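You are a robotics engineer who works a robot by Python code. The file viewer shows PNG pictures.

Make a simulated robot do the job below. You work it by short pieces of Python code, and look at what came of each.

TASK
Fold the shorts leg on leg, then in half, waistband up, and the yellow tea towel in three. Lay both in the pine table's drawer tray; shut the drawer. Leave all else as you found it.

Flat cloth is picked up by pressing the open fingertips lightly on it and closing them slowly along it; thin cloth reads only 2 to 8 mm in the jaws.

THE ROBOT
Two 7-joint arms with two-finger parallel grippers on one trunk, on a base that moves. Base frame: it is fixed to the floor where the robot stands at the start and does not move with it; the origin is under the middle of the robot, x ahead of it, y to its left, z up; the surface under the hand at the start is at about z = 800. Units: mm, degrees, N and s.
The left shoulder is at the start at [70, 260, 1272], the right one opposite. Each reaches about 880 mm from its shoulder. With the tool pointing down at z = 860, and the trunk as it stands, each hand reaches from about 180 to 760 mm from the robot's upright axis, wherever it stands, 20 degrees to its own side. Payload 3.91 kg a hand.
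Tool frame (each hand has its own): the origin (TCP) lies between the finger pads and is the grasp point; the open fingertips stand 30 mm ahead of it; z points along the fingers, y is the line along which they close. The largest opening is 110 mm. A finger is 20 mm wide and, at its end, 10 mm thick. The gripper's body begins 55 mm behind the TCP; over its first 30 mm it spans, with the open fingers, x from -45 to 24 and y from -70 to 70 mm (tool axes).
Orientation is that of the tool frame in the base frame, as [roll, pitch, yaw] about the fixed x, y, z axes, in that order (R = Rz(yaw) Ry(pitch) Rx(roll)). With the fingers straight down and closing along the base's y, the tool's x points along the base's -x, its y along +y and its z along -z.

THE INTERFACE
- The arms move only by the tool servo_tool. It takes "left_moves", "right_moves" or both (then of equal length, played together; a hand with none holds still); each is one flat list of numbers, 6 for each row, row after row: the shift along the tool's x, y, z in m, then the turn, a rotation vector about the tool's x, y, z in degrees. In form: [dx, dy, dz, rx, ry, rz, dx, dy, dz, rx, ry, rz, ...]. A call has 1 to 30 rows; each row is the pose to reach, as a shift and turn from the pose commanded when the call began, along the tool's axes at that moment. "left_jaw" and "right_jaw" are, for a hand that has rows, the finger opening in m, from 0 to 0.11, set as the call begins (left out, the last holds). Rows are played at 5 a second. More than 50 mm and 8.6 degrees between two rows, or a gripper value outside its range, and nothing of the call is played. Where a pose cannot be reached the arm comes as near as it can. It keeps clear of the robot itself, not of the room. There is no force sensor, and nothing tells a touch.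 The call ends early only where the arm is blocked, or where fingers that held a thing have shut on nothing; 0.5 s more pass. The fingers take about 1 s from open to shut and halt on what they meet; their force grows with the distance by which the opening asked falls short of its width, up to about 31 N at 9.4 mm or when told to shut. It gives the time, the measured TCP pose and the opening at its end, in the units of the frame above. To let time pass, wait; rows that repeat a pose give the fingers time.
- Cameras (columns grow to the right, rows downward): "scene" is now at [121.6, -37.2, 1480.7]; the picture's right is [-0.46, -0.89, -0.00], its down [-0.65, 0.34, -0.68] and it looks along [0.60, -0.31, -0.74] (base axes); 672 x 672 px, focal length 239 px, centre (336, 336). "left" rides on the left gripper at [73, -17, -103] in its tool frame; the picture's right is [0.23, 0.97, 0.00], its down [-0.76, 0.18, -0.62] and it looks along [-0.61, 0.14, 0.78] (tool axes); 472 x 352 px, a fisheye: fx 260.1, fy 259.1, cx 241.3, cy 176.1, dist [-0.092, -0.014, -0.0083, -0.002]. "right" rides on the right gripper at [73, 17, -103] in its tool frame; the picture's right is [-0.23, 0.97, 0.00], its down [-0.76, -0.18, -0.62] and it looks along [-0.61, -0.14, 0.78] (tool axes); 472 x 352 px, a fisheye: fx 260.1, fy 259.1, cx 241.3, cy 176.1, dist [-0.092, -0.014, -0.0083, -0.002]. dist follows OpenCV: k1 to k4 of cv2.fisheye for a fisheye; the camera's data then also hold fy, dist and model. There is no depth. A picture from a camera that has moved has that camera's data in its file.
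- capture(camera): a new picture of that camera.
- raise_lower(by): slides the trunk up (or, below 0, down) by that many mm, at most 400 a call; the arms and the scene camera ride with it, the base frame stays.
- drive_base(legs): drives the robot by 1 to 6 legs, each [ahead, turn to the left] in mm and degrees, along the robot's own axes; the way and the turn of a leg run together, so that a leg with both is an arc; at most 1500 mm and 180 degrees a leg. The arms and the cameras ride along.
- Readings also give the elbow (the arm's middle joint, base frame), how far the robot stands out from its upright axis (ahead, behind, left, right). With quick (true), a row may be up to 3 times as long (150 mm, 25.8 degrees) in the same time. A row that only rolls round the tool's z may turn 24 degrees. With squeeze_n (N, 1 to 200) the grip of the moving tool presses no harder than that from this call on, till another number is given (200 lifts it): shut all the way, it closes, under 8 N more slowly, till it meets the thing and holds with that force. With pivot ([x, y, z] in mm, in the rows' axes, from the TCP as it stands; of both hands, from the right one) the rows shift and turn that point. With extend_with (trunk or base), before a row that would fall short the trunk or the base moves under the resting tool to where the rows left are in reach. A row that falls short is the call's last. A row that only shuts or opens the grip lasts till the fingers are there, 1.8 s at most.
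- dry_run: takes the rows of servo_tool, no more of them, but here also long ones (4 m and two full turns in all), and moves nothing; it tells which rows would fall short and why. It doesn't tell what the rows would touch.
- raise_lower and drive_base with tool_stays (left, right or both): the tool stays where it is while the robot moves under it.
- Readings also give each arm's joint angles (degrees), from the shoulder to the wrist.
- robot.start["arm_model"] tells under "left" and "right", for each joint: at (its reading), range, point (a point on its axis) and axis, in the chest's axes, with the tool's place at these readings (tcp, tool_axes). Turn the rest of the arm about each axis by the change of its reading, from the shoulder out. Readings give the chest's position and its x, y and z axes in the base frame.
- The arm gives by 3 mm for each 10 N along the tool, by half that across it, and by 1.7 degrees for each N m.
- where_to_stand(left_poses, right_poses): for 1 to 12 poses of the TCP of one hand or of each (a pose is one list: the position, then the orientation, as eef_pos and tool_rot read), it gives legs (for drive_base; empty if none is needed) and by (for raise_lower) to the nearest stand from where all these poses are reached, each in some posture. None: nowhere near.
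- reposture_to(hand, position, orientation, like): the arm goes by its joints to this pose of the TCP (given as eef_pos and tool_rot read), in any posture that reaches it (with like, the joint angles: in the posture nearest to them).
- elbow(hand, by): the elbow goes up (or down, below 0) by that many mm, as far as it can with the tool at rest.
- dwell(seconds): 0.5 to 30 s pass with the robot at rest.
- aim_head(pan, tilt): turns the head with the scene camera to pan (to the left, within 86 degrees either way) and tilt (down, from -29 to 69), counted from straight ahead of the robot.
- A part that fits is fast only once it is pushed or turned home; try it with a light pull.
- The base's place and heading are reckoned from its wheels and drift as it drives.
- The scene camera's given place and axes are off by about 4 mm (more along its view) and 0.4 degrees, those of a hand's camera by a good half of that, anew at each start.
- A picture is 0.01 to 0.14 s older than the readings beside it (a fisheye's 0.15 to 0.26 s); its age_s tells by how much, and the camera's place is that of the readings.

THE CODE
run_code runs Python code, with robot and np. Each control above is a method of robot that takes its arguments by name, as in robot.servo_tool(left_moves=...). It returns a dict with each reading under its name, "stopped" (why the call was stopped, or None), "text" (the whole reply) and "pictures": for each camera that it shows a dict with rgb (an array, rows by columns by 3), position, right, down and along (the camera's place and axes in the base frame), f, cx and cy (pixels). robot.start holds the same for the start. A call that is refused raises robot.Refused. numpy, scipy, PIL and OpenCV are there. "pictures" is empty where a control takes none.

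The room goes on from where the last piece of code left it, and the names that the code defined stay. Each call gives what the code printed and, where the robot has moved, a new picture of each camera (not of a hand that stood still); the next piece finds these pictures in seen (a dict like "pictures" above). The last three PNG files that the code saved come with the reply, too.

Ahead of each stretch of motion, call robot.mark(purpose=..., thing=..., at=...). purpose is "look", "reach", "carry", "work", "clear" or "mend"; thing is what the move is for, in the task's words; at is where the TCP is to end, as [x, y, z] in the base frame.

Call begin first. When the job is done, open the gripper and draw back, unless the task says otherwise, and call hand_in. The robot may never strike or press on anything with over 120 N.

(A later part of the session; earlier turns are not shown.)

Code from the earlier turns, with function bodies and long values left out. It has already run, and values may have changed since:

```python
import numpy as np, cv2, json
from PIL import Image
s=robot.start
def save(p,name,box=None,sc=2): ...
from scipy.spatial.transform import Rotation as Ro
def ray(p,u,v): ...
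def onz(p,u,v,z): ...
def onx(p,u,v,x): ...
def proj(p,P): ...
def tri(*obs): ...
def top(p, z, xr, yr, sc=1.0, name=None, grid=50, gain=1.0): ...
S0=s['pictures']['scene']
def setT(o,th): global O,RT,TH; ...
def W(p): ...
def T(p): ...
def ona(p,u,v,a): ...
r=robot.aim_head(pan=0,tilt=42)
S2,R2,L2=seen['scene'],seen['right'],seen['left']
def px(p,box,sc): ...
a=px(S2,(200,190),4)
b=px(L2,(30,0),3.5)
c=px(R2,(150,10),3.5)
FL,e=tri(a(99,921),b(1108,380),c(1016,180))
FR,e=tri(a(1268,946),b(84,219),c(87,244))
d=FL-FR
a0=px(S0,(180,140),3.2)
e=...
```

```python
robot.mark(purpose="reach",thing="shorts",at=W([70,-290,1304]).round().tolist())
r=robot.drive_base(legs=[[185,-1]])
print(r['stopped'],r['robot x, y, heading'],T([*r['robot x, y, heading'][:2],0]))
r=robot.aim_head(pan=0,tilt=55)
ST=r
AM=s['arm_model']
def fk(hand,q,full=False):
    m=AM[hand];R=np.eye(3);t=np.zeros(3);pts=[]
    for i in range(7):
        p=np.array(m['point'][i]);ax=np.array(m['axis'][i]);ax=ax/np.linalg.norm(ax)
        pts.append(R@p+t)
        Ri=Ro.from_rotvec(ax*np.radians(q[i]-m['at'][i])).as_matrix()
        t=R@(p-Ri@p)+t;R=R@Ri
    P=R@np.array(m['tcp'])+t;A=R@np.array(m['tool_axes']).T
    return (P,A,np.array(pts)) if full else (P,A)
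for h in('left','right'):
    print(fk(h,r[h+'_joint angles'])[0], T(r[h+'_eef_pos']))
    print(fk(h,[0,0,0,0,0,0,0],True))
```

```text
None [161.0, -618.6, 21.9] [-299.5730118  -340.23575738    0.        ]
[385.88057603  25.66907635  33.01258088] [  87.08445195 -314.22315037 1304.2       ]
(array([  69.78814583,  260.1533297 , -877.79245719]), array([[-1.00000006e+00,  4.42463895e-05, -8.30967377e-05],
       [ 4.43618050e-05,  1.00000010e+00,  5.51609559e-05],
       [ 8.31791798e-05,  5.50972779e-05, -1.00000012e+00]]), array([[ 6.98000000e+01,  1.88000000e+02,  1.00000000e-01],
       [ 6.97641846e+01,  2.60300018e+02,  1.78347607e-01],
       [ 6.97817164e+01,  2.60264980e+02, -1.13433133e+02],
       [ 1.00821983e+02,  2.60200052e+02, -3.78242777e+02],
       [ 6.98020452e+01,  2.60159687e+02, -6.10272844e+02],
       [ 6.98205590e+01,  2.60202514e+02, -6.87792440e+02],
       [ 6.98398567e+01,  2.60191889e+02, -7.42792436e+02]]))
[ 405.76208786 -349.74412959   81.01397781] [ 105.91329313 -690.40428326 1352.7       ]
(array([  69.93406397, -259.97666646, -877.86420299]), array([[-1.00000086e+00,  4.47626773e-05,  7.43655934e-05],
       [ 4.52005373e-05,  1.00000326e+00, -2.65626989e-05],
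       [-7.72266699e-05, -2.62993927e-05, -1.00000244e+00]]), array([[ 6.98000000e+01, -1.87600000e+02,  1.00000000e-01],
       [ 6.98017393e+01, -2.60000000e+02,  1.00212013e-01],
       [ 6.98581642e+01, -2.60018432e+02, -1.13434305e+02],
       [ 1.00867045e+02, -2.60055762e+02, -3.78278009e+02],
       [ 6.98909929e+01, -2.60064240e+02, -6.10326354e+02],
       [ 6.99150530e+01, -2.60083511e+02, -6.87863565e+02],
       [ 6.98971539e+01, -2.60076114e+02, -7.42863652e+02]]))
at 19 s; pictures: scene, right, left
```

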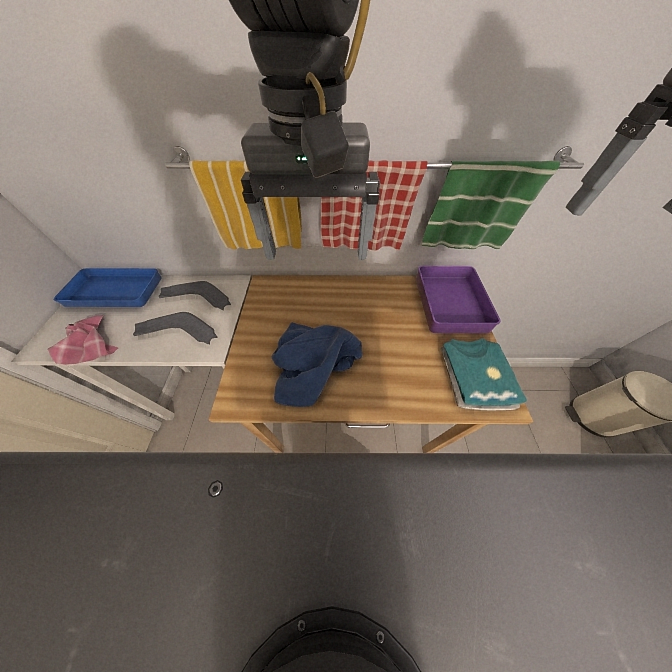

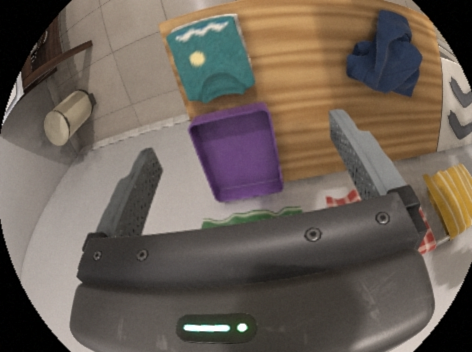

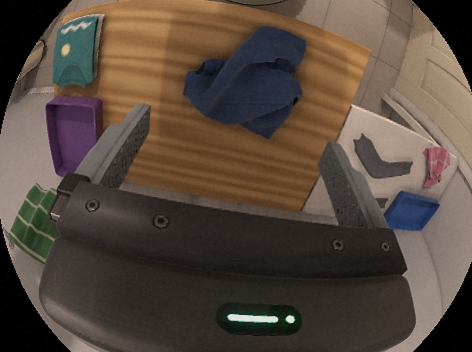

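```python
S3,R3,L3=seen['scene'],seen['right'],seen['left']
def topT(p,z,ar,br,sc=1.0,name=None,grid=50,gamma=1.0):
    xs=ar[1]-np.arange(int((ar[1]-ar[0])*sc))/sc;ys=br[1]-np.arange(int((br[1]-br[0])*sc))/sc
    Y,X=np.meshgrid(ys,xs);P=W(np.stack([X,Y,np.full_like(X,z)],-1))
    uv=proj(p,P).astype(np.float32)
    im=cv2.remap(p['rgb'],uv[...,0],uv[...,1],cv2.INTER_CUBIC)
    im=gam(im,gamma)
    if grid:
        for x in range(int(np.ceil(ar[0]/grid)*grid),int(ar[1]),grid):
            r=int((ar[1]-x)*sc); cv2.putText(im,str(x),(2,r+4),0,0.4,(255,255,255),1)
            for y in range(int(np.ceil(br[0]/grid)*grid),int(br[1]),grid):
                c=int((br[1]-y)*sc); cv2.drawMarker(im,(c,r),(255,255,255) if (x%100 or y%100) else (255,0,0),cv2.MARKER_CROSS,5,1)
        for y in range(int(np.ceil(br[0]/grid)*grid),int(br[1]),grid):
            c=int((br[1]-y)*sc); cv2.putText(im,str(y),(c-16,12),0,0.38,(255,255,255),1)
    if name: Image.fromarray(im).save(name)
    return im
def gam(im,g):
    if g==1: return np.ascontiguousarray(im)
    return np.clip(im.astype(float)*g,0,255).astype(np.uint8)
def save(p,name,box=None,sc=2,g=1):
    im=p['rgb'] if isinstance(p,dict) else p
    if box: im=im[box[1]:box[3],box[0]:box[2]]
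    Image.fromarray(gam(cv2.resize(im,None,fx=sc,fy=sc,interpolation=cv2.INTER_CUBIC),g)).save(name)
def avg(cam,n=6):
    ps=[robot.capture(camera=cam)['pictures'][cam] for _ in range(n)]
    p=dict(ps[-1]);p['rgb']=np.mean([q['rgb'] for q in ps],0).round().astype(np.uint8);return p
# orientations in table frame
RDEF=np.diag([-1.,1,-1])
def ori(yaw=0,tilt=0,roll=0,tdir=None):
    # yaw about vertical; tilt>0: fingers lean toward direction tdir (deg, default = yaw) ; roll extra about tool z
    R=Ro.from_euler('z',yaw,degrees=True).as_matrix()@RDEF
    td=np.radians(yaw if tdir is None else tdir)
    ax=np.array([np.sin(td),-np.cos(td),0])
    return Ro.from_rotvec(ax*np.radians(tilt)).as_matrix()@R@Ro.from_euler('z',roll,degrees=True).as_matrix()
CMD={}
def meas(r,h): return T(r[h+'_eef_pos']),RT.T@Ro.from_euler('xyz',r[h+'_tool_rot'],degrees=True).as_matrix()
def sync(r,hs=('left','right')):
    global ST
    ST=r
    for h in hs: CMD[h]=meas(r,h)
sync(ST)
from scipy.spatial.transform import Slerp
def plan(paths,step=40,astep=7.5,ease=True):
    # paths: {hand:[(pos,R or None),...]} same number of waypoints; returns dense poses
    n=len(next(iter(paths.values())));cur={h:CMD[h] for h in paths};out={h:[] for h in paths}
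    for i in range(n):
        tg={};k=1
        st=step[i] if hasattr(step,'__len__') else step
        for h in paths:
            p,R=paths[h][i];p=cur[h][0] if p is None else np.array(p,float);R=cur[h][1] if R is None else R;tg[h]=(p,R)
            ang=np.degrees(Ro.from_matrix(cur[h][1].T@R).magnitude())
            k=max(k,int(np.ceil(np.linalg.norm(p-cur[h][0])/st-1e-6)),int(np.ceil(ang/astep-1e-6)))
        for h in paths:
            rv=Ro.from_matrix(cur[h][1].T@tg[h][1]).as_rotvec()
            for j in range(1,k+1):
                f=j/k;out[h].append((cur[h][0]*(1-f)+tg[h][0]*f,cur[h][1]@Ro.from_rotvec(rv*f).as_matrix()))
            cur[h]=tg[h]
    return out
def rows(h,poses):
    p0,R0_=CMD[h];o=[]
    for p,R in poses: o+=list(R0_.T@(p-p0)/1000)+list(Ro.from_matrix(R0_.T@R).as_rotvec(degrees=True))
    return [float(x) for x in o]
def show(r):
    for h in('left','right'):
        p,R=meas(r,h);e=np.degrees(Ro.from_matrix(CMD[h][1].T@R).magnitude())
        print(' ',h,p.round(1),'err',(p-CMD[h][0]).round(1),round(e,1),'w',r[h+'_gripper_width'],'q',np.round(r[h+'_joint angles']).astype(int).tolist(),'elb',T(r[h+'_elbow']).round())
    print('  t',r['time_s'],'chest z',r['chest position'][2],'stopped',r['stopped'])
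def play(dense,lj=None,rj=None,quiet=False,**kw):
    global ST
    n=len(next(iter(dense.values())));i=0
    nch=int(np.ceil(n/30));sz=int(np.ceil(n/nch))
    while i<n:
        args=dict(kw)
        for h in dense: args[h+'_moves']=rows(h,dense[h][i:i+sz])
        if i==0:
            if lj is not None: args['left_jaw']=lj/1000
            if rj is not None: args['right_jaw']=rj/1000
        r=robot.servo_tool(**args);ST=r
        for h in dense: CMD[h]=dense[h][min(i+sz,n)-1]
        i+=sz
        bad=r['stopped'] is not None or any(np.linalg.norm(meas(r,h)[0]-CMD[h][0])>12 for h in dense)
        if bad:
            show(r);print(r['text'][:700]);sync(r,list(dense));raise RuntimeError('stopped')
    if not quiet: show(r)
    return r
def mk(L,R):
    d={}
    if L is not None:d['left']=L
    if R is not None:d['right']=R
    return d
def go(L=None,R=None,lj=None,rj=None,step=40,astep=7.5,**kw):
    return play(plan(mk(L,R),step,astep),lj,rj,**kw)
def dry(L=None,R=None):
    args={}
    for h,w in mk(L,R).items():
        cur=CMD[h];ps=[]
        for p,Rr in w:
            cur=(cur[0] if p is None else np.array(p,float),cur[1] if Rr is None else Rr);ps.append(cur)
        args[h+'_moves']=rows(h,ps)
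    r=robot.dry_run(**args);print(r['text']);return r
def mark(purpose,thing,at): robot.mark(purpose=purpose,thing=thing,at=W(at).round().tolist())
topT(S3,820,(0,420),(-520,-80),2.2,'a.png',50,1.7)
topT(L3,820,(0,420),(-520,-80),2.2,'b.png',50,1.9)
topT(R3,820,(0,420),(-520,-80),2.2,'c.png',50,1.7)
```

```text
at 19 s; pictures: a.png, b.png, c.png
```

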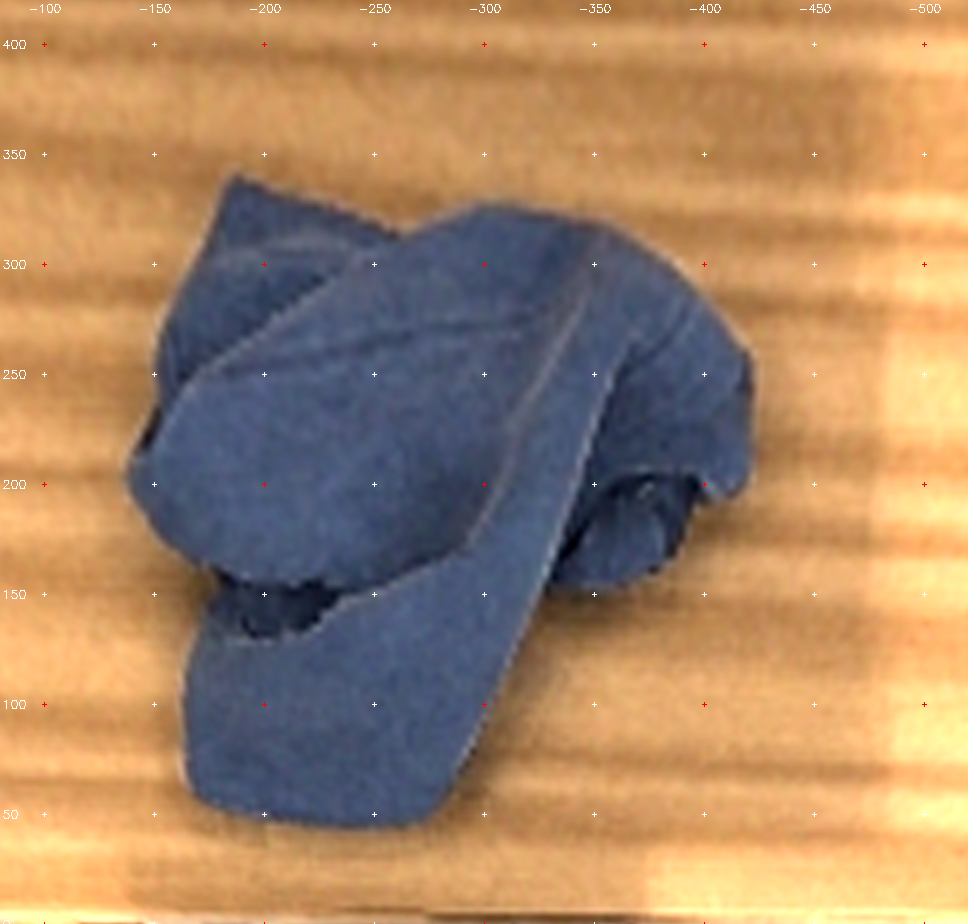

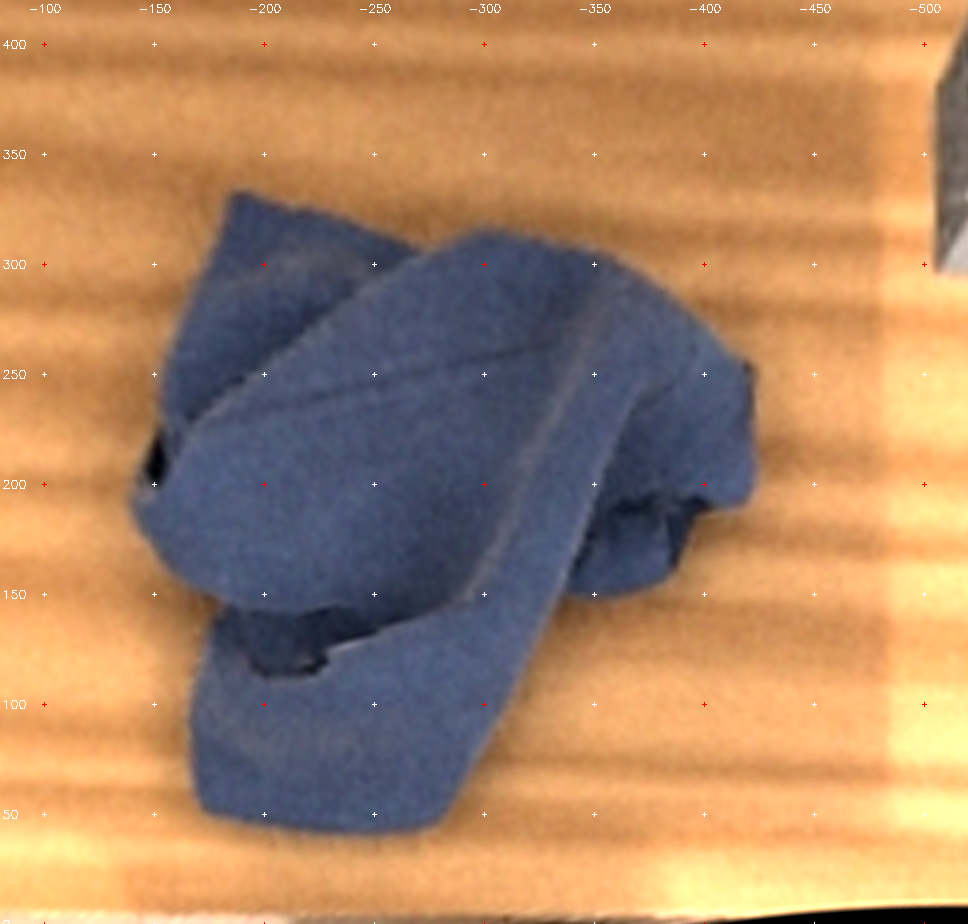

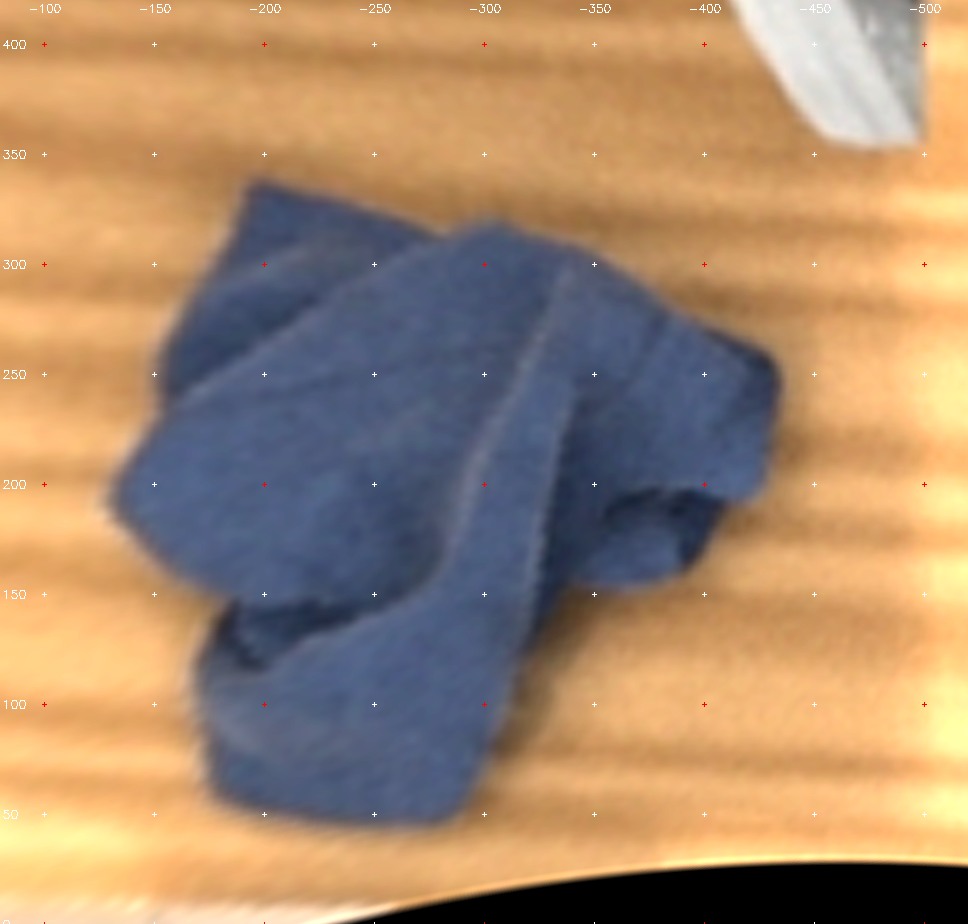

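```python
mark("reach","shorts",[160,-440,960])
r=go(L=[([150,-130,990],ori(-15))],R=[([170,-450,960],ori(15))],lj=70,rj=70)
S4,R4,L4=[avg(c,4) for c in('scene','right','left')]
save(R4,'a.png',(100,0,472,260),3.2,1.8)
save(L4,'b.png',(20,0,392,260),3.2,1.9)
```

```text
left [ 124.1 -200.9 1109.6] err [-25.9 -70.9 119.6] 5.9 w 69.9 q [143, 4, -146, 126, -24, 22, -172] elb [  21.  -72. 1557.]
  right [ 141.2 -552.2 1124. ] err [ -28.8 -102.2  164. ] 6.5 w 69.9 q [-66, 146, 82, 124, -83, 19, 171] elb [  75. -783. 1402.]
  t 22.1 chest z 1271.3 stopped None
time_s: 22.1
left_eef_pos: [501.0, -330.0, 1109.6]
left_tool_rot: [179.8, 0.0, -167.0]
left_gripper_width: 69.9
left_joint angles: [142.8, 3.8, -146.4, 125.7, -24.3, 21.6, -172.2]
left_elbow: [357.0, -249.0, 1557.0]
left hand out of reach, approached as far as the arm can: row 8 (row 8: joint 3, 7 at its end (1 is at the shoulder); short by 17.0 mm and 1.0 degrees)
right_eef_pos: [649.1, -649.0, 1124.0]
right_tool_rot: [179.8, 0.2, -149.4]
right_gripper_width: 69.9
right_joint angles: [-66.2, 146.5, 82.2, 123.7, -83.3, 19.3, 171.3]
right_elbow: [675.0, -888.0, 1402.0]
right hand out of reach, approached as far as the arm can: row 8 (row 8: joint 1, 2, 5, 7 at its end (1 is at the shoulder); 
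Traceback (most recent call last):
  File "code11", line 3, in <module>
    r=go(L=[([150,-130,990],ori(-15))],R=[([170,-450,960],ori(15))],lj=70,rj=70)
  File "code10", line 93, in go
    return play(plan(mk(L,R),step,astep),lj,rj,**kw)
  File "code10", line 84, in play
    show(r);print(r['text'][:700]);sync(r,list(dense));raise RuntimeError('stopped')
                                                       ^^^^^^^^^^^^^^^^^^^^^^^^^^^^^
RuntimeError: stopped
at 22 s; pictures: scene, right, left
```

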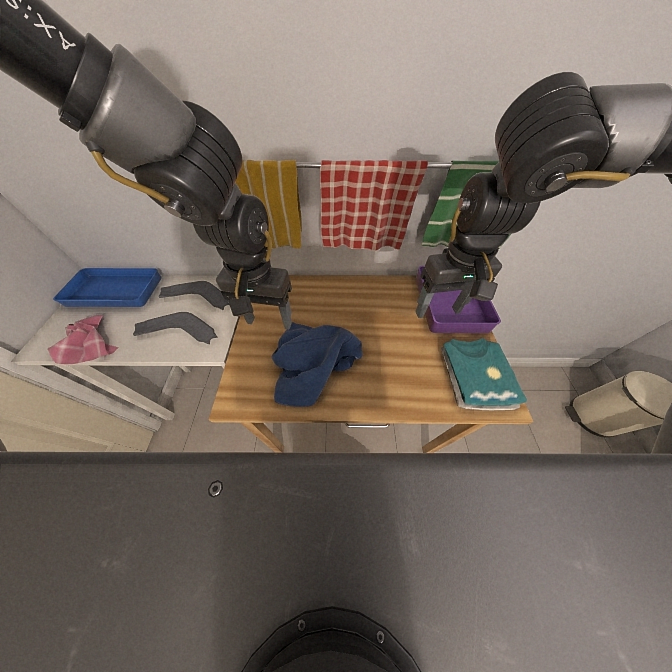

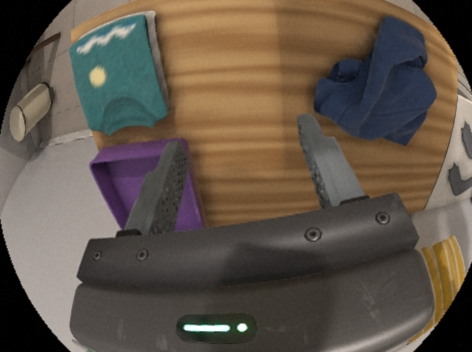

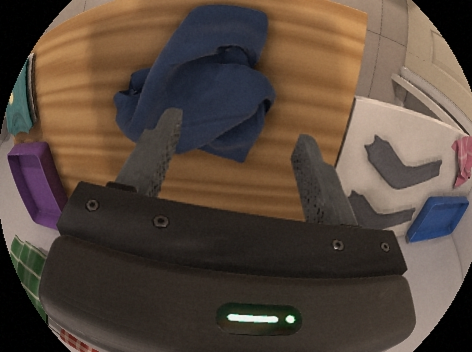

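```python
from scipy.optimize import least_squares
def chest(r=None):
    r=r or ST
    return np.array(r['chest position']),np.array(r['chest axes']).T
def ik(h,p,R,q0,dz=0,wreg=0.02,qref=None,da=0):
    c,A=chest();c=c+np.array([0,0,dz])+A[:,0]*da
    pc=A.T@(W(p)-c);Rc=A.T@RT@R
    rg=np.array(AM[h]['range']);mid=rg.mean(1);hw=(rg[:,1]-rg[:,0])/2
    def f(q):
        P,B=fk(h,q)
        reg=((q-mid)/hw)**3*wreg*50 if qref is None else (q-qref)*wreg
        return np.r_[P-pc,Ro.from_matrix(Rc.T@B).as_rotvec()*300,reg]
    o=least_squares(f,np.clip(q0,rg[:,0]+.01,rg[:,1]-.01),bounds=(rg[:,0],rg[:,1]),max_nfev=60)
    q=o.x;P,B,pts=fk(h,q,True)
    return q,np.linalg.norm(o.fun[:6]),np.min(np.minimum(q-rg[:,0],rg[:,1]-q)),T(c+A@pts[3])
rng=np.random.default_rng(0)
def allik(h,p,R,dz=0,n=14,da=0):
    rg=np.array(AM[h]['range']);res=[]
    for i in range(n):
        q,e,m,el=ik(h,p,R,rng.uniform(rg[:,0],rg[:,1]),dz,da=da)
        if e<2 and not any(np.abs(q-x[0]).max()<15 for x in res): res.append((q,e,m,el))
    return sorted(res,key=lambda x:-x[2])
for dz in (0,-150,120):
  for h,p in(('right',[200,-450,835]),('left',[200,-230,835])):
    print(dz,h)
    for q,e,m,el in allik(h,p,ori(0),dz): print('   ',q.round(),round(m),el.round())
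```

```text
0 right
    [  79.   13. -109.   87.  -68.  -10.  164.] 8 [ 137. -656. 1191.]
    [  22.   -2.  -29.   93.   21. -115.    8.] 0 [ -65. -573.  930.]
0 left
    [  79.   13. -109.   87.  -68.  -10.  164.] 8 [ 138.  -23. 1191.]
    [  22.   -2.  -29.   93.   22. -115.    8.] 0 [ -64. -105.  930.]
-150 right
-150 left
    [ 118.    2. -143.  106.  -34.   15. -172.] 0 [ 118.  -87. 1277.]
120 right
    [ 19.  -5. -11.  72. -38. -92.  50.] 18 [ -78. -558. 1046.]
    [ 17.  -6. -16.  75.  -9. -93.  27.] 17 [ -92. -554. 1040.]
    [ 55.  11. -84.  62. -71. -30. 135.] 13 [  79. -639. 1175.]
120 left
    [ 19.  -5. -11.  72. -37. -92.  50.] 18 [ -78. -121. 1045.]
    [ 17.  -6. -17.  75.  -9. -93.  26.] 17 [ -92. -125. 1040.]
    [ 58.  11. -92.  64. -68. -25. 139.] 16 [  90.  -41. 1188.]
at 22 s; pictures: none, as the robot has not moved
```

```python
import time
# fast analytic-ish sampler over the elbow swivel using vectorised FK + damped IK
def prep(h):
    m=AM[h];ax=np.array(m['axis']);ax/=np.linalg.norm(ax,axis=1)[:,None]
    return np.array(m['point']),ax,np.array(m['at']),np.array(m['tcp']),np.array(m['tool_axes']).T,np.array(m['range'])
PR={h:prep(h) for h in AM}
def vfk(h,Q):
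    pt,ax,at,tcp,ta,rg=PR[h];N=len(Q);R=np.tile(np.eye(3),(N,1,1));t=np.zeros((N,3));Ps=[];As=[]
    for i in range(7):
        Ps.append(R@pt[i]+t);As.append(R@ax[i])
        th=np.radians(Q[:,i]-at[i]);k=ax[i];K=np.array([[0,-k[2],k[1]],[k[2],0,-k[0]],[-k[1],k[0],0]])
        Ri=np.eye(3)+np.sin(th)[:,None,None]*K+(1-np.cos(th))[:,None,None]*(K@K)
        t=np.einsum('nij,nj->ni',R,pt[i]-Ri@pt[i])+t;R=R@Ri
    return R@tcp+t,R@ta,np.stack(Ps,1),np.stack(As,1)
def vik(h,p,R,Q,dz=0,da=0,it=40,center=0.0,db=0):
    c,A=chest();c=c+np.array([0,0,dz])+A[:,0]*da+A[:,1]*db
    pc=A.T@(W(p)-c);Rc=A.T@RT@R;rg=PR[h][5];Q=np.array(Q,float);mid=rg.mean(1);hw=(rg[:,1]-rg[:,0])/2
    for k in range(it):
        P,B,Ps,As=vfk(h,Q)
        e=np.c_[(pc-P)/300,Ro.from_matrix(Rc@B.transpose(0,2,1)).as_rotvec()]
        J=np.concatenate([np.cross(As,P[:,None]-Ps)/300,As],2).transpose(0,2,1)
        for rep in range(2):
            Jp=J.transpose(0,2,1)@np.linalg.inv(J@J.transpose(0,2,1)+1e-3*np.eye(6))
            dq=np.einsum('nij,nj->ni',Jp,e)
            if center and k<it-8:
                g=-center*((Q-mid)/hw)**7
                dq+=g-np.einsum('nij,nj->ni',Jp@J,g)
            blk=((Q<=rg[:,0]+1e-6)&(dq<0))|((Q>=rg[:,1]-1e-6)&(dq>0))
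            J=J*(~blk)[:,None,:]
        dq=np.degrees(dq);dq*=np.minimum(1,25/np.maximum(np.abs(dq).max(1),1e-9))[:,None]
        Q=np.clip(Q+dq,rg[:,0],rg[:,1])
    P,B,Ps,As=vfk(h,Q)
    e=np.linalg.norm(np.c_[(pc-P),300*Ro.from_matrix(Rc@B.transpose(0,2,1)).as_rotvec()],axis=1)
    return Q,e,np.minimum(Q-rg[:,0],rg[:,1]-Q).min(1),T(c+Ps[:,3]@A.T)
def best(h,p,R,dz=0,da=0,n=40,db=0):
    rg=PR[h][5];Q,e,m,el=vik(h,p,R,rng.uniform(rg[:,0],rg[:,1],(n,7)),dz,da,center=0.3,db=db)
    ok=np.where(e<2)[0]
    if not len(ok): return None
    i=ok[np.argmax(m[ok])];return Q[i],m[i],el[i]
t0=time.time()
for dz in (150,60):
  for p in([80,-450,835],[250,-450,835],[380,-450,835],[200,-250,835],[150,-450,1050]):
    o=[]
    for yaw in(-135,-90,-45,0,45,90,135,180):
        x=best('right',p,ori(yaw),dz,n=24)
        o.append('   --    ' if x is None else '%2d(%4d)'%(x[1],x[0][2]))
    print(dz,p,' '.join(o))
print(time.time()-t0)
```

```text
150 [80, -450, 835] 22( -36) 23(-107) 21(-119) 22( -37) 20(-102) 22( -24) 22(-106) 24(-110)
150 [250, -450, 835] 23( -99) 23(-107) 24( -42) 23( -98) 23( -98) 24( -40) 23( -96) 24( -45)
150 [380, -450, 835]    --        --        --        --        --        --        --        --    
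150 [200, -250, 835]  0( -40)  0( -34)  0( -37)  0( -36)  0( -37)  0( -37)  0( -36)  0( -37)
150 [150, -450, 1050] 17(-114) 18(-115)    --      0(-137) 16(-113) 18(-115) 17(-114) 18(-115)
60 [80, -450, 835] 17(-113) 17(-113) 24(-122)  5( -19) 15(-111) 18(-114) 17(-113) 17(-113)
60 [250, -450, 835] 23(-113) 21(-110) 15( -28) 15( -20) 21(-110) 19(-107) 19(-107) 20(-108)
60 [380, -450, 835]    --        --        --        --        --        --        --        --    
60 [200, -250, 835]  3( -30)  3( -48)  2( -28)  3( -39)  2( -27)  1( -33)  3( -30)  2( -28)
60 [150, -450, 1050] 18(-114) 18(-114) 20(-116)  1(-121) 17(-113) 18(-114) 18(-114) 18(-114)
1.4049499034881592
at 22 s; pictures: none, as the robot has not moved
```

```python
S4,R4,L4=[avg(c,5) for c in('scene','right','left')]
save(R4,'a.png',(290,0,460,160),6,1.8)
save(L4,'b.png',(100,0,300,175),5.5,2.1)
save(S4,'c.png',(260,310,375,415),9,1.9)
for yaw in(-45,0,45,90,135):
    x=vik('right',[200,-450,835],ori(yaw),[[40,5,-50,75,-50,-60,80]],60,center=0.3);print(yaw,x[0].round(),x[1].round(1),x[3].round())
```

```text
-45 [[  17.   -9.   -8.   84.  -28. -104.   82.]] [0.] [[ -90. -533.  985.]]
0 [[  17.  -10.   -6.   84.  -31. -105.   39.]] [0.] [[ -89. -531.  985.]]
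45 [[  70.   12. -105.   77.  -67.  -15.  110.]] [0.] [[ 121. -649. 1196.]]
90 [[  71.   12. -107.   78.  -66.  -14.   66.]] [0.] [[ 123. -648. 1199.]]
135 [[  71.   12. -107.   78.  -66.  -14.   20.]] [0.] [[ 123. -648. 1199.]]
at 22 s; pictures: a.png, b.png, c.png
```

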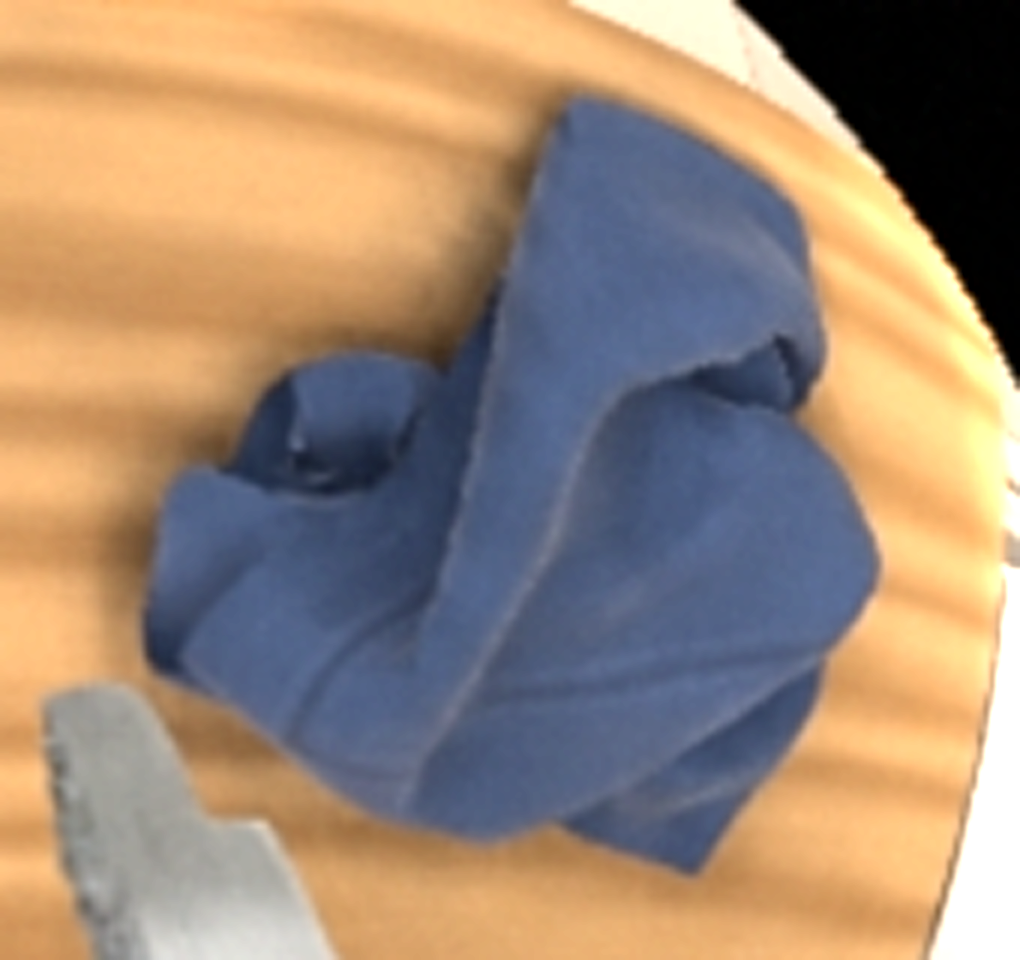

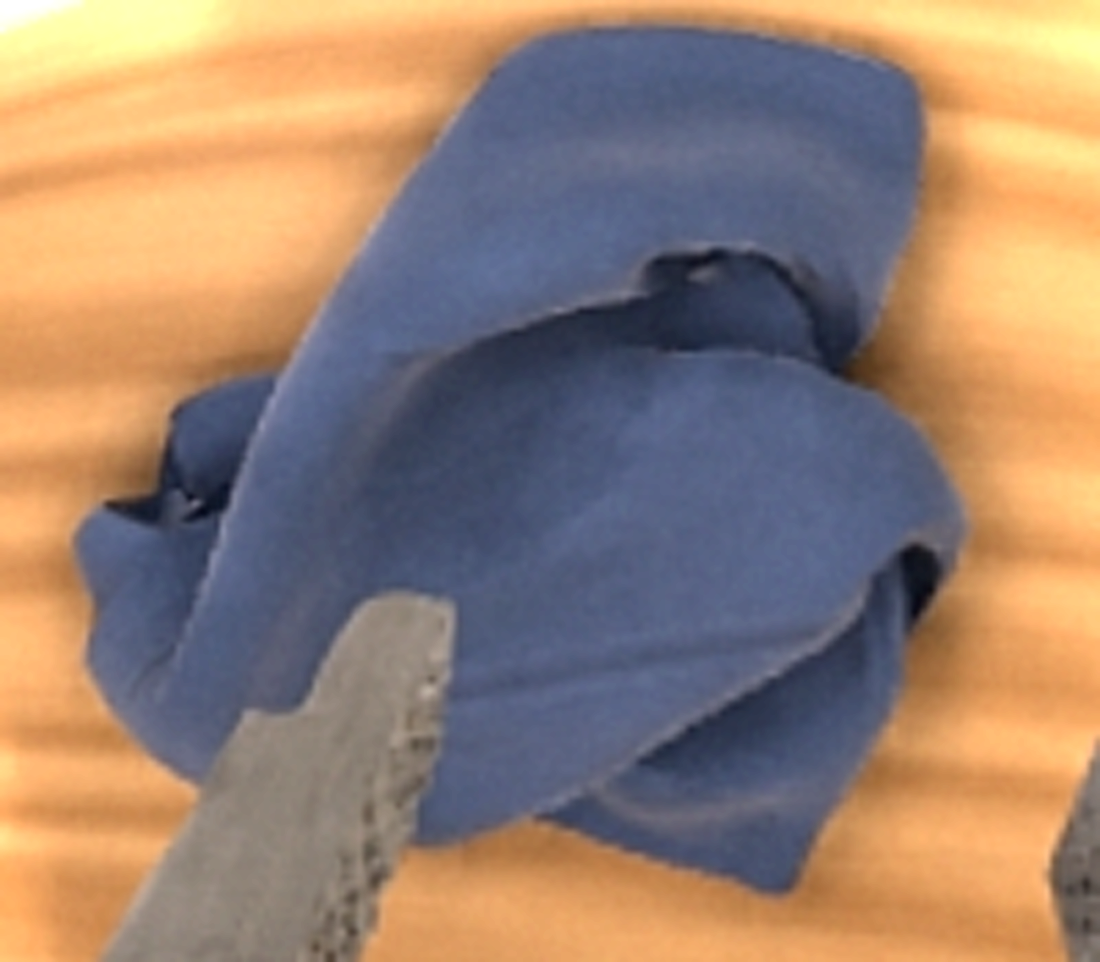

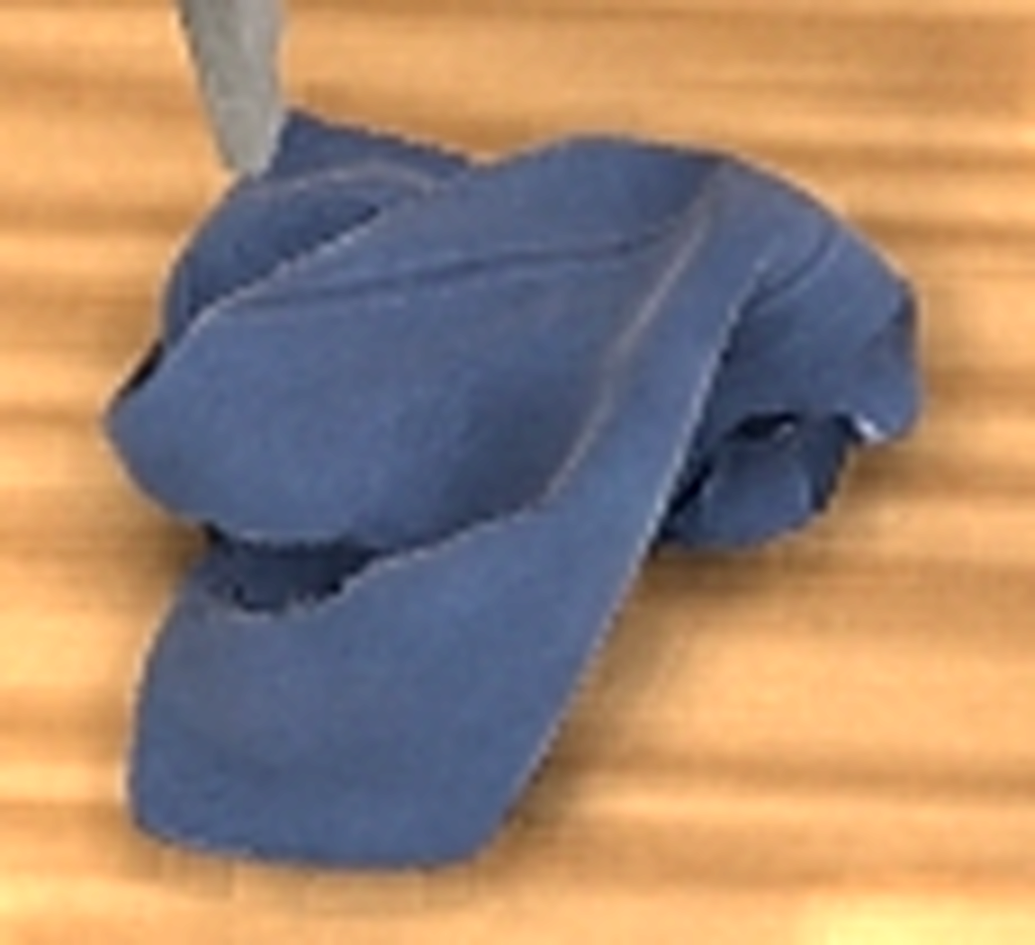

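```python
def wpose(p,R): return W(p).round(1).tolist(),Ro.from_matrix(RT@R).as_euler('xyz',degrees=True).round(2).tolist()
for h,p,R in(('right',[160,-470,945],ori(65)),('left',[200,-110,960],ori(-80))):
    x=vik(h,p,R,[[80,12,-110,90,-66,-10,80]],0,center=0.3);print(h,x[0].round(),x[1].round(1),x[2].round(),x[3].round())
    x=vik(h,p,R,[[80,12,-110,90,-66,-10,-80]],0,center=0.3);print(h,x[0].round(),x[1].round(1),x[2].round(),x[3].round())
dry(L=[([200,-110,960],ori(-80))]);
dry(R=[([160,-470,945],ori(65))]);
```

```text
right [[  97.   17. -115.  111.  -67.   -1.  117.]] [0.] [17.] [[ 139. -684. 1305.]]
right [[ 119.  -23. -147.  136.  -39.  -28. -172.]] [190.5] [0.] [[  81. -437. 1416.]]
left [[  99.   31. -116.  107.  -68.    2.   85.]] [0.] [16.] [[ 110.   88. 1314.]]
left [[  99.   31. -116.  107.  -68.    2.   85.]] [0.] [16.] [[ 110.   88. 1314.]]
left hand would fall short: row 1 (row 1: joint 3, 7 at its end (1 is at the shoulder); short by 190.0 mm and 71.0 degrees; another posture of the arm reaches the last pose; with extend_with the robot looks for a place from which the rows are in reach)
right hand would fall short: row 1 (row 1: joint 1, 2, 5 at its end (1 is at the shoulder); short by 190.0 mm and 53.0 degrees; another posture of the arm reaches the last pose; with extend_with the robot looks for a place from which the rows are in reach)
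at 22 s; pictures: scene
```

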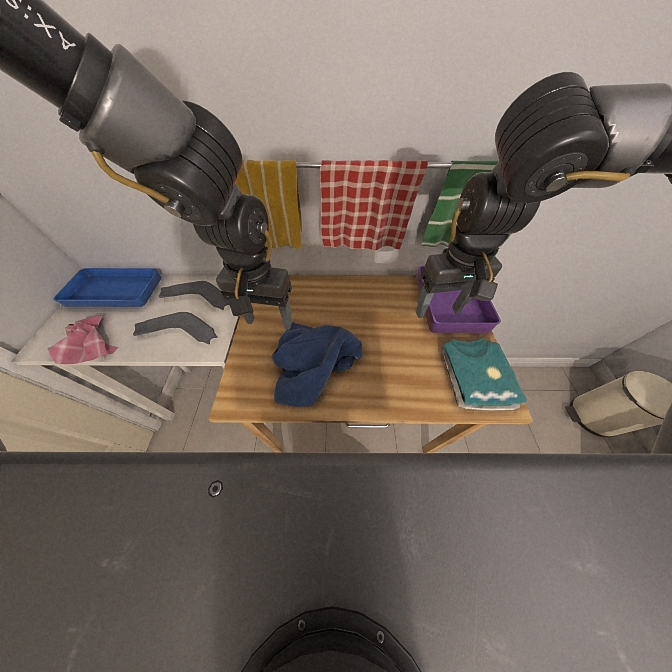

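```python
def repo(h,p,R,like):
    P,E=wpose(p,R)
    r=robot.reposture_to(hand=h,position=P,orientation=E,like=[float(x) for x in like]);sync(r,[h]);show(r);return r
mark("reach","shorts",[200,-110,985])
try: repo('left',[200,-110,985],ori(-80),[101,31,-116,107,-68,2,85])
except robot.Refused as e: print(e)
mark("reach","shorts",[160,-470,960])
try: repo('right',[160,-470,960],ori(65),[98,17,-115,111,-67,0,117])
except robot.Refused as e: print(e)
```

```text
left [ 200.  -110.7  985.2] err [0. 0. 0.] 0.0 w 69.9 q [105, 30, -120, 109, -65, 6, 87] elb [ 106.   84. 1347.]
  right [ 141.1 -551.6 1124.3] err [-0.1  0.6  0.3] 0.0 w 69.9 q [-66, 146, 82, 124, -83, 19, 171] elb [  76. -782. 1402.]
  t 27.9 chest z 1271.6 stopped None
it found no way there; nothing moved
at 28 s; pictures: scene, left
```

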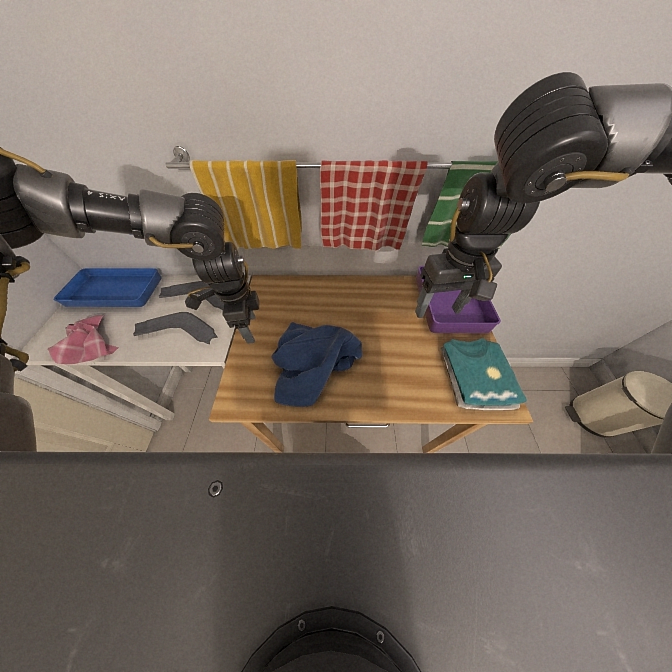

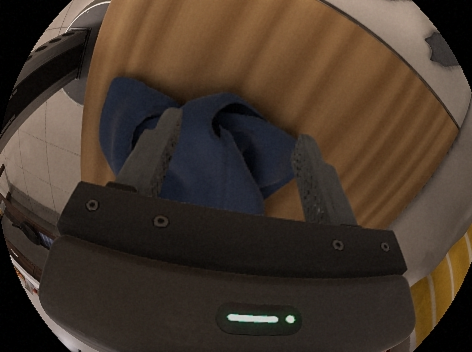

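```python
def tpose(h,q):
    c,A=chest();P,B,pts=fk(h,q,True);return T(c+A@P),RT.T@A@B,T(c+pts@A.T)
q0=np.array(ST['right_joint angles']);q1=np.array([98,17,-115,111,-67,0,117.])
for f in np.linspace(0,1,11):
    q=q0+(q1-q0)*f;P,B,pts=tpose('right',q);print(q.round(),P.round(),B[:,2].round(2),pts[3].round())
save(seen['left'],'a.png',(80,50,330,230),4.5,2.4)
```

```text
[-66. 146.  82. 124. -83.  19. 171.] [ 141. -552. 1125.] [ 0.01  0.   -1.  ] [  75. -783. 1402.]
[-50. 134.  62. 122. -82.  17. 166.] [ 156. -686. 1152.] [ 0.09 -0.09 -0.99] [  -7. -855. 1442.]
[-33. 121.  43. 121. -80.  15. 160.] [ 128. -795. 1155.] [ 0.13 -0.08 -0.99] [ -96. -914. 1435.]
[-17. 108.  23. 120. -78.  13. 155.] [  88. -854. 1116.] [ 0.14  0.02 -0.99] [-167. -956. 1384.]
[ -1.  95.   3. 119. -77.  12. 150.] [  66. -851. 1049.] [ 0.15  0.2  -0.97] [-200. -976. 1304.]
[ 16.  82. -16. 117. -75.  10. 144.] [  73. -790.  983.] [ 0.13  0.4  -0.91] [-185. -972. 1219.]
[ 32.  69. -36. 116. -74.   8. 139.] [  96. -691.  943.] [ 0.05  0.55 -0.84] [-128. -945. 1155.]
[ 49.  56. -56. 115. -72.   6. 133.] [ 114. -583.  932.] [-0.07  0.59 -0.8 ] [ -44. -898. 1131.]
[ 65.  43. -76. 114. -70.   4. 128.] [ 118. -499.  934.] [-0.17  0.51 -0.85] [  43. -835. 1154.]
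[ 82.  30. -95. 112. -69.   2. 122.] [ 125. -460.  936.] [-0.17  0.29 -0.94] [ 109. -762. 1219.]
[  98.   17. -115.  111.  -67.    0.  117.] [ 157. -474.  949.] [-0.01 -0.02 -1.  ] [ 138. -684. 1310.]
at 28 s; pictures: a.png
```

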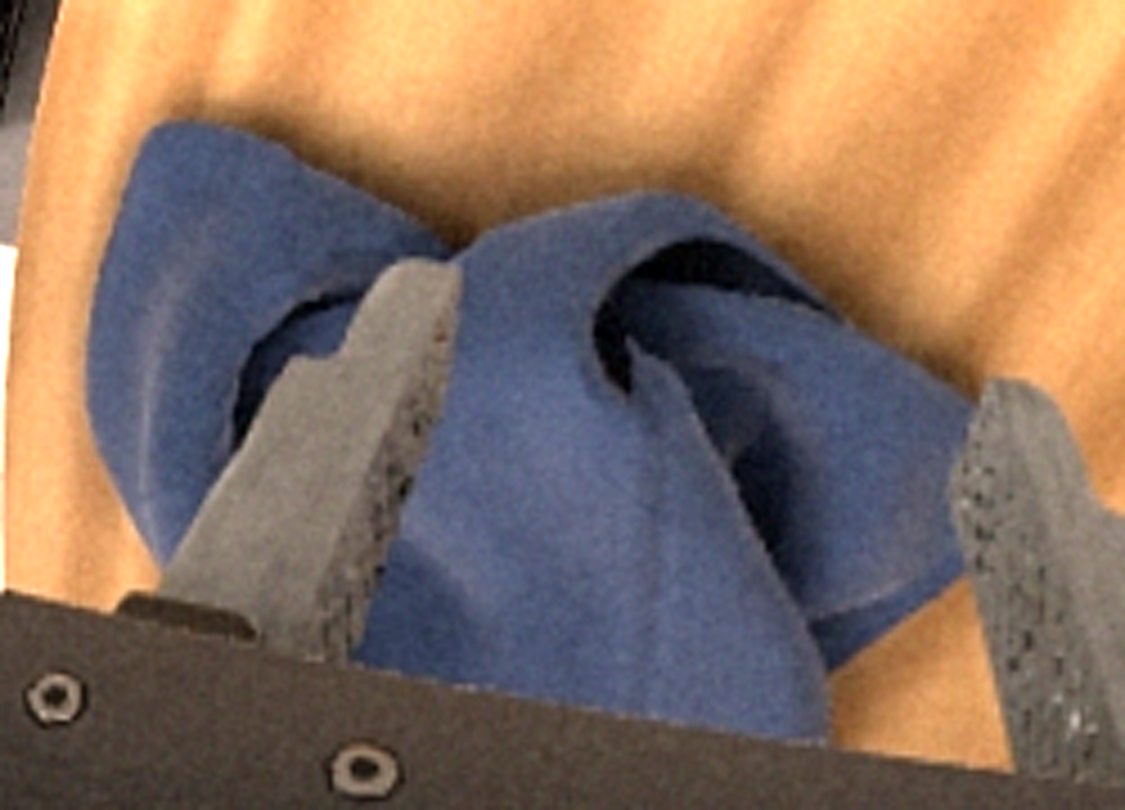

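```python
qm=q0+(q1-q0)*0.45;P,B,_=tpose('right',qm)
mark("reach","shorts",[160,-470,965])
repo('right',P,B,qm)
repo('right',[160,-470,965],ori(65),[98,17,-115,111,-67,0,117])
R5=avg('right',5)
save(R5,'a.png',(120,20,400,230),4,2.0)
```

```text
left [ 199.8 -109.8  985.2] err [-0.3  0.9  0. ] 0.1 w 69.9 q [105, 30, -120, 109, -65, 5, 87] elb [ 106.   85. 1347.]
  right [  64.3 -827.  1014.9] err [0. 0. 0.] 0.0 w 69.9 q [4, 91, -6, 118, -72, 12, 147] elb [-200. -978. 1275.]
  t 31.2 chest z 1272.1 stopped None
  left [ 200.  -109.8  985.1] err [-0.1  0.9 -0.1] 0.1 w 69.9 q [105, 30, -120, 109, -65, 6, 87] elb [ 106.   85. 1347.]
  right [ 160.5 -469.9  964.8] err [0. 0. 0.] 0.0 w 69.9 q [98, 18, -112, 112, -69, 1, 117] elb [ 136. -689. 1313.]
  t 35.7 chest z 1271.4 stopped None
at 36 s; pictures: scene, right, a.png
```

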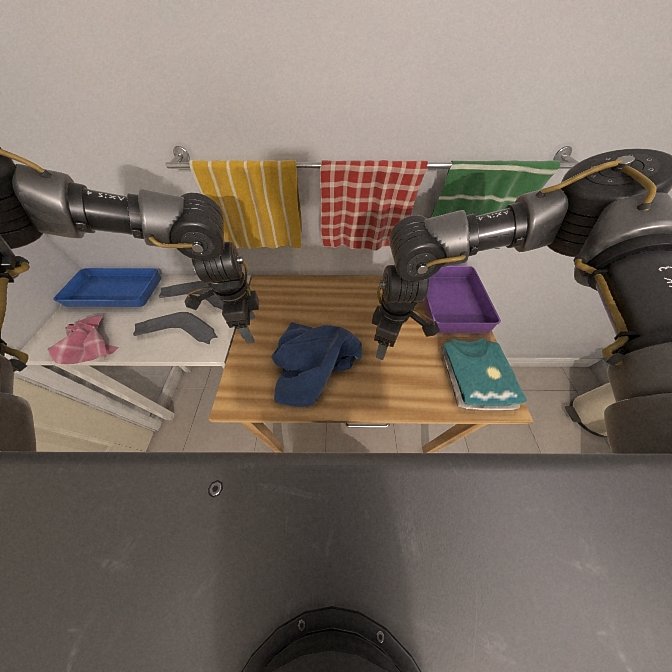

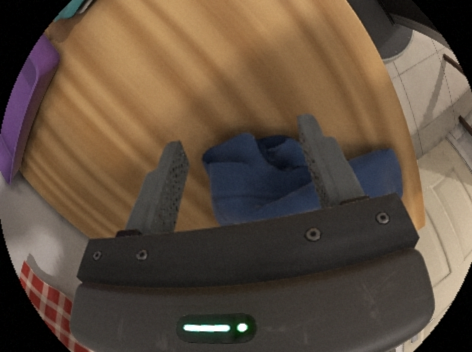

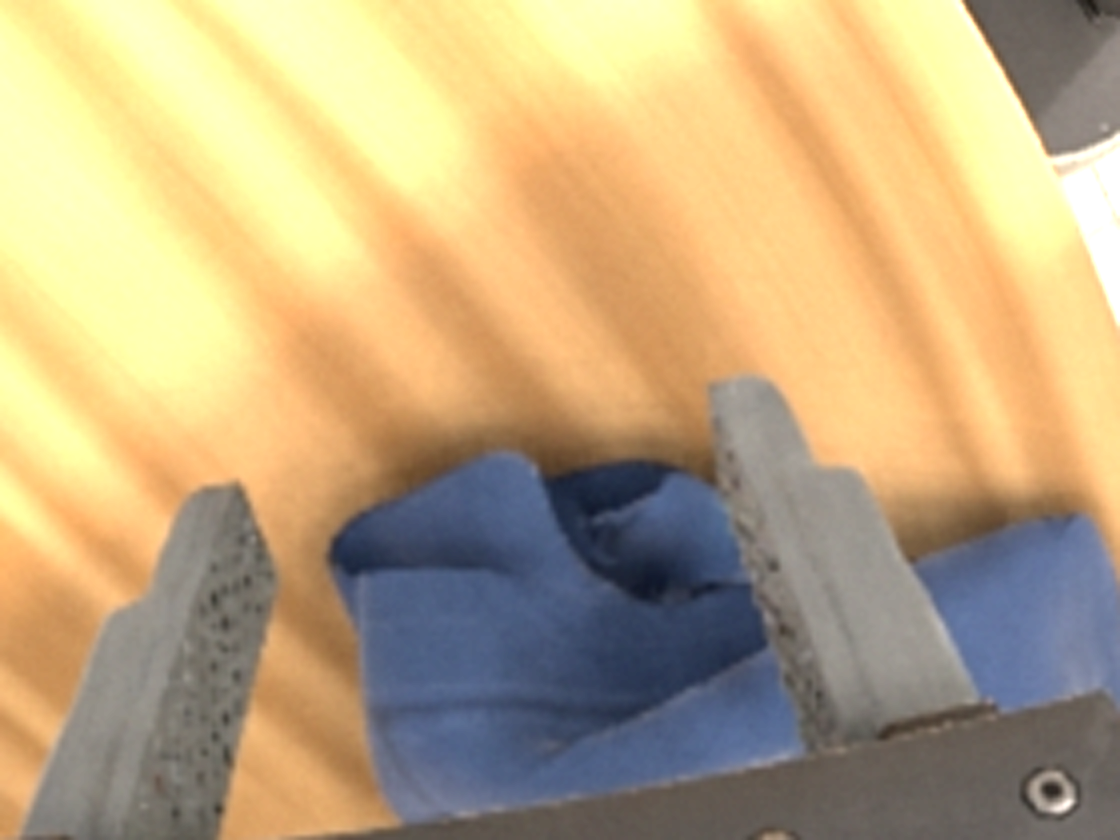

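```python
r5=px(R5,(120,20),4);r4=px(R4,(290,0),6);l4=px(L4,(100,0),5.5);s4=px(S4,(260,310),9)
for n,o in [('near corner',(r5(508,453),r4(190,470),l4(85,515),s4(905,435))),('far corner',(r5(332,548),r4(150,660),s4(915,290))),('step end',(r5(360,575),r4(187,655))),('line end',(r5(372,712),r4(293,742),s4(835,228))),('hem corner',(r4(698,875),l4(790,893),s4(295,110))),('speck',(r5(592,522),r4(298,445),l4(188,500)))]:
    X,e=tri(*o);print(n,T(X).round(),e)
topT(R5,840,(130,330),(-470,-300),5,'a.png',25,1.6)
topT(R4,840,(130,330),(-470,-300),5,'b.png',25,1.6)
# table height by photo-consistency of the two hand cameras
L5=avg('left',4);S5=avg('scene',4)
def ncc(p1,p2,z,ar,br):
    A=topT(p1,z,ar,br,1,None,0).astype(float).mean(2);B=topT(p2,z,ar,br,1,None,0).astype(float).mean(2)
    f=lambda I:cv2.GaussianBlur(I,(0,0),2)-cv2.GaussianBlur(I,(0,0),12)
    A=f(A);B=f(B);return (A*B).sum()/np.sqrt((A*A).sum()*(B*B).sum())
for p1,p2,ar,br in((R5,R4,(100,330),(-640,-500)),(R5,S5,(20,150),(-640,-500)),(L5,L4,(120,330),(-120,-30))):
    zs=np.arange(785,825,1.);c=[ncc(p1,p2,z,ar,br) for z in zs];print(zs[np.argmax(c)],np.max(c).round(3))
```

```text
near corner [ 195. -417.  819.] [1.6, 2.7, 1.8, 2.5]
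far corner [ 258. -425.  815.] [2.8, 4.4, 2.1]
step end [ 233. -431.  861.] [1.0, 1.0]
line end [ 264. -393.  853.] [2.9, 2.6, 3.0]
hem corner [ 347. -183.  804.] [0.3, 5.3, 5.6]
speck [ 190. -382.  812.] [2.7, 4.7, 2.0]
808.0 0.411
806.0 0.072
791.0 0.337
at 36 s; pictures: a.png, b.png
```

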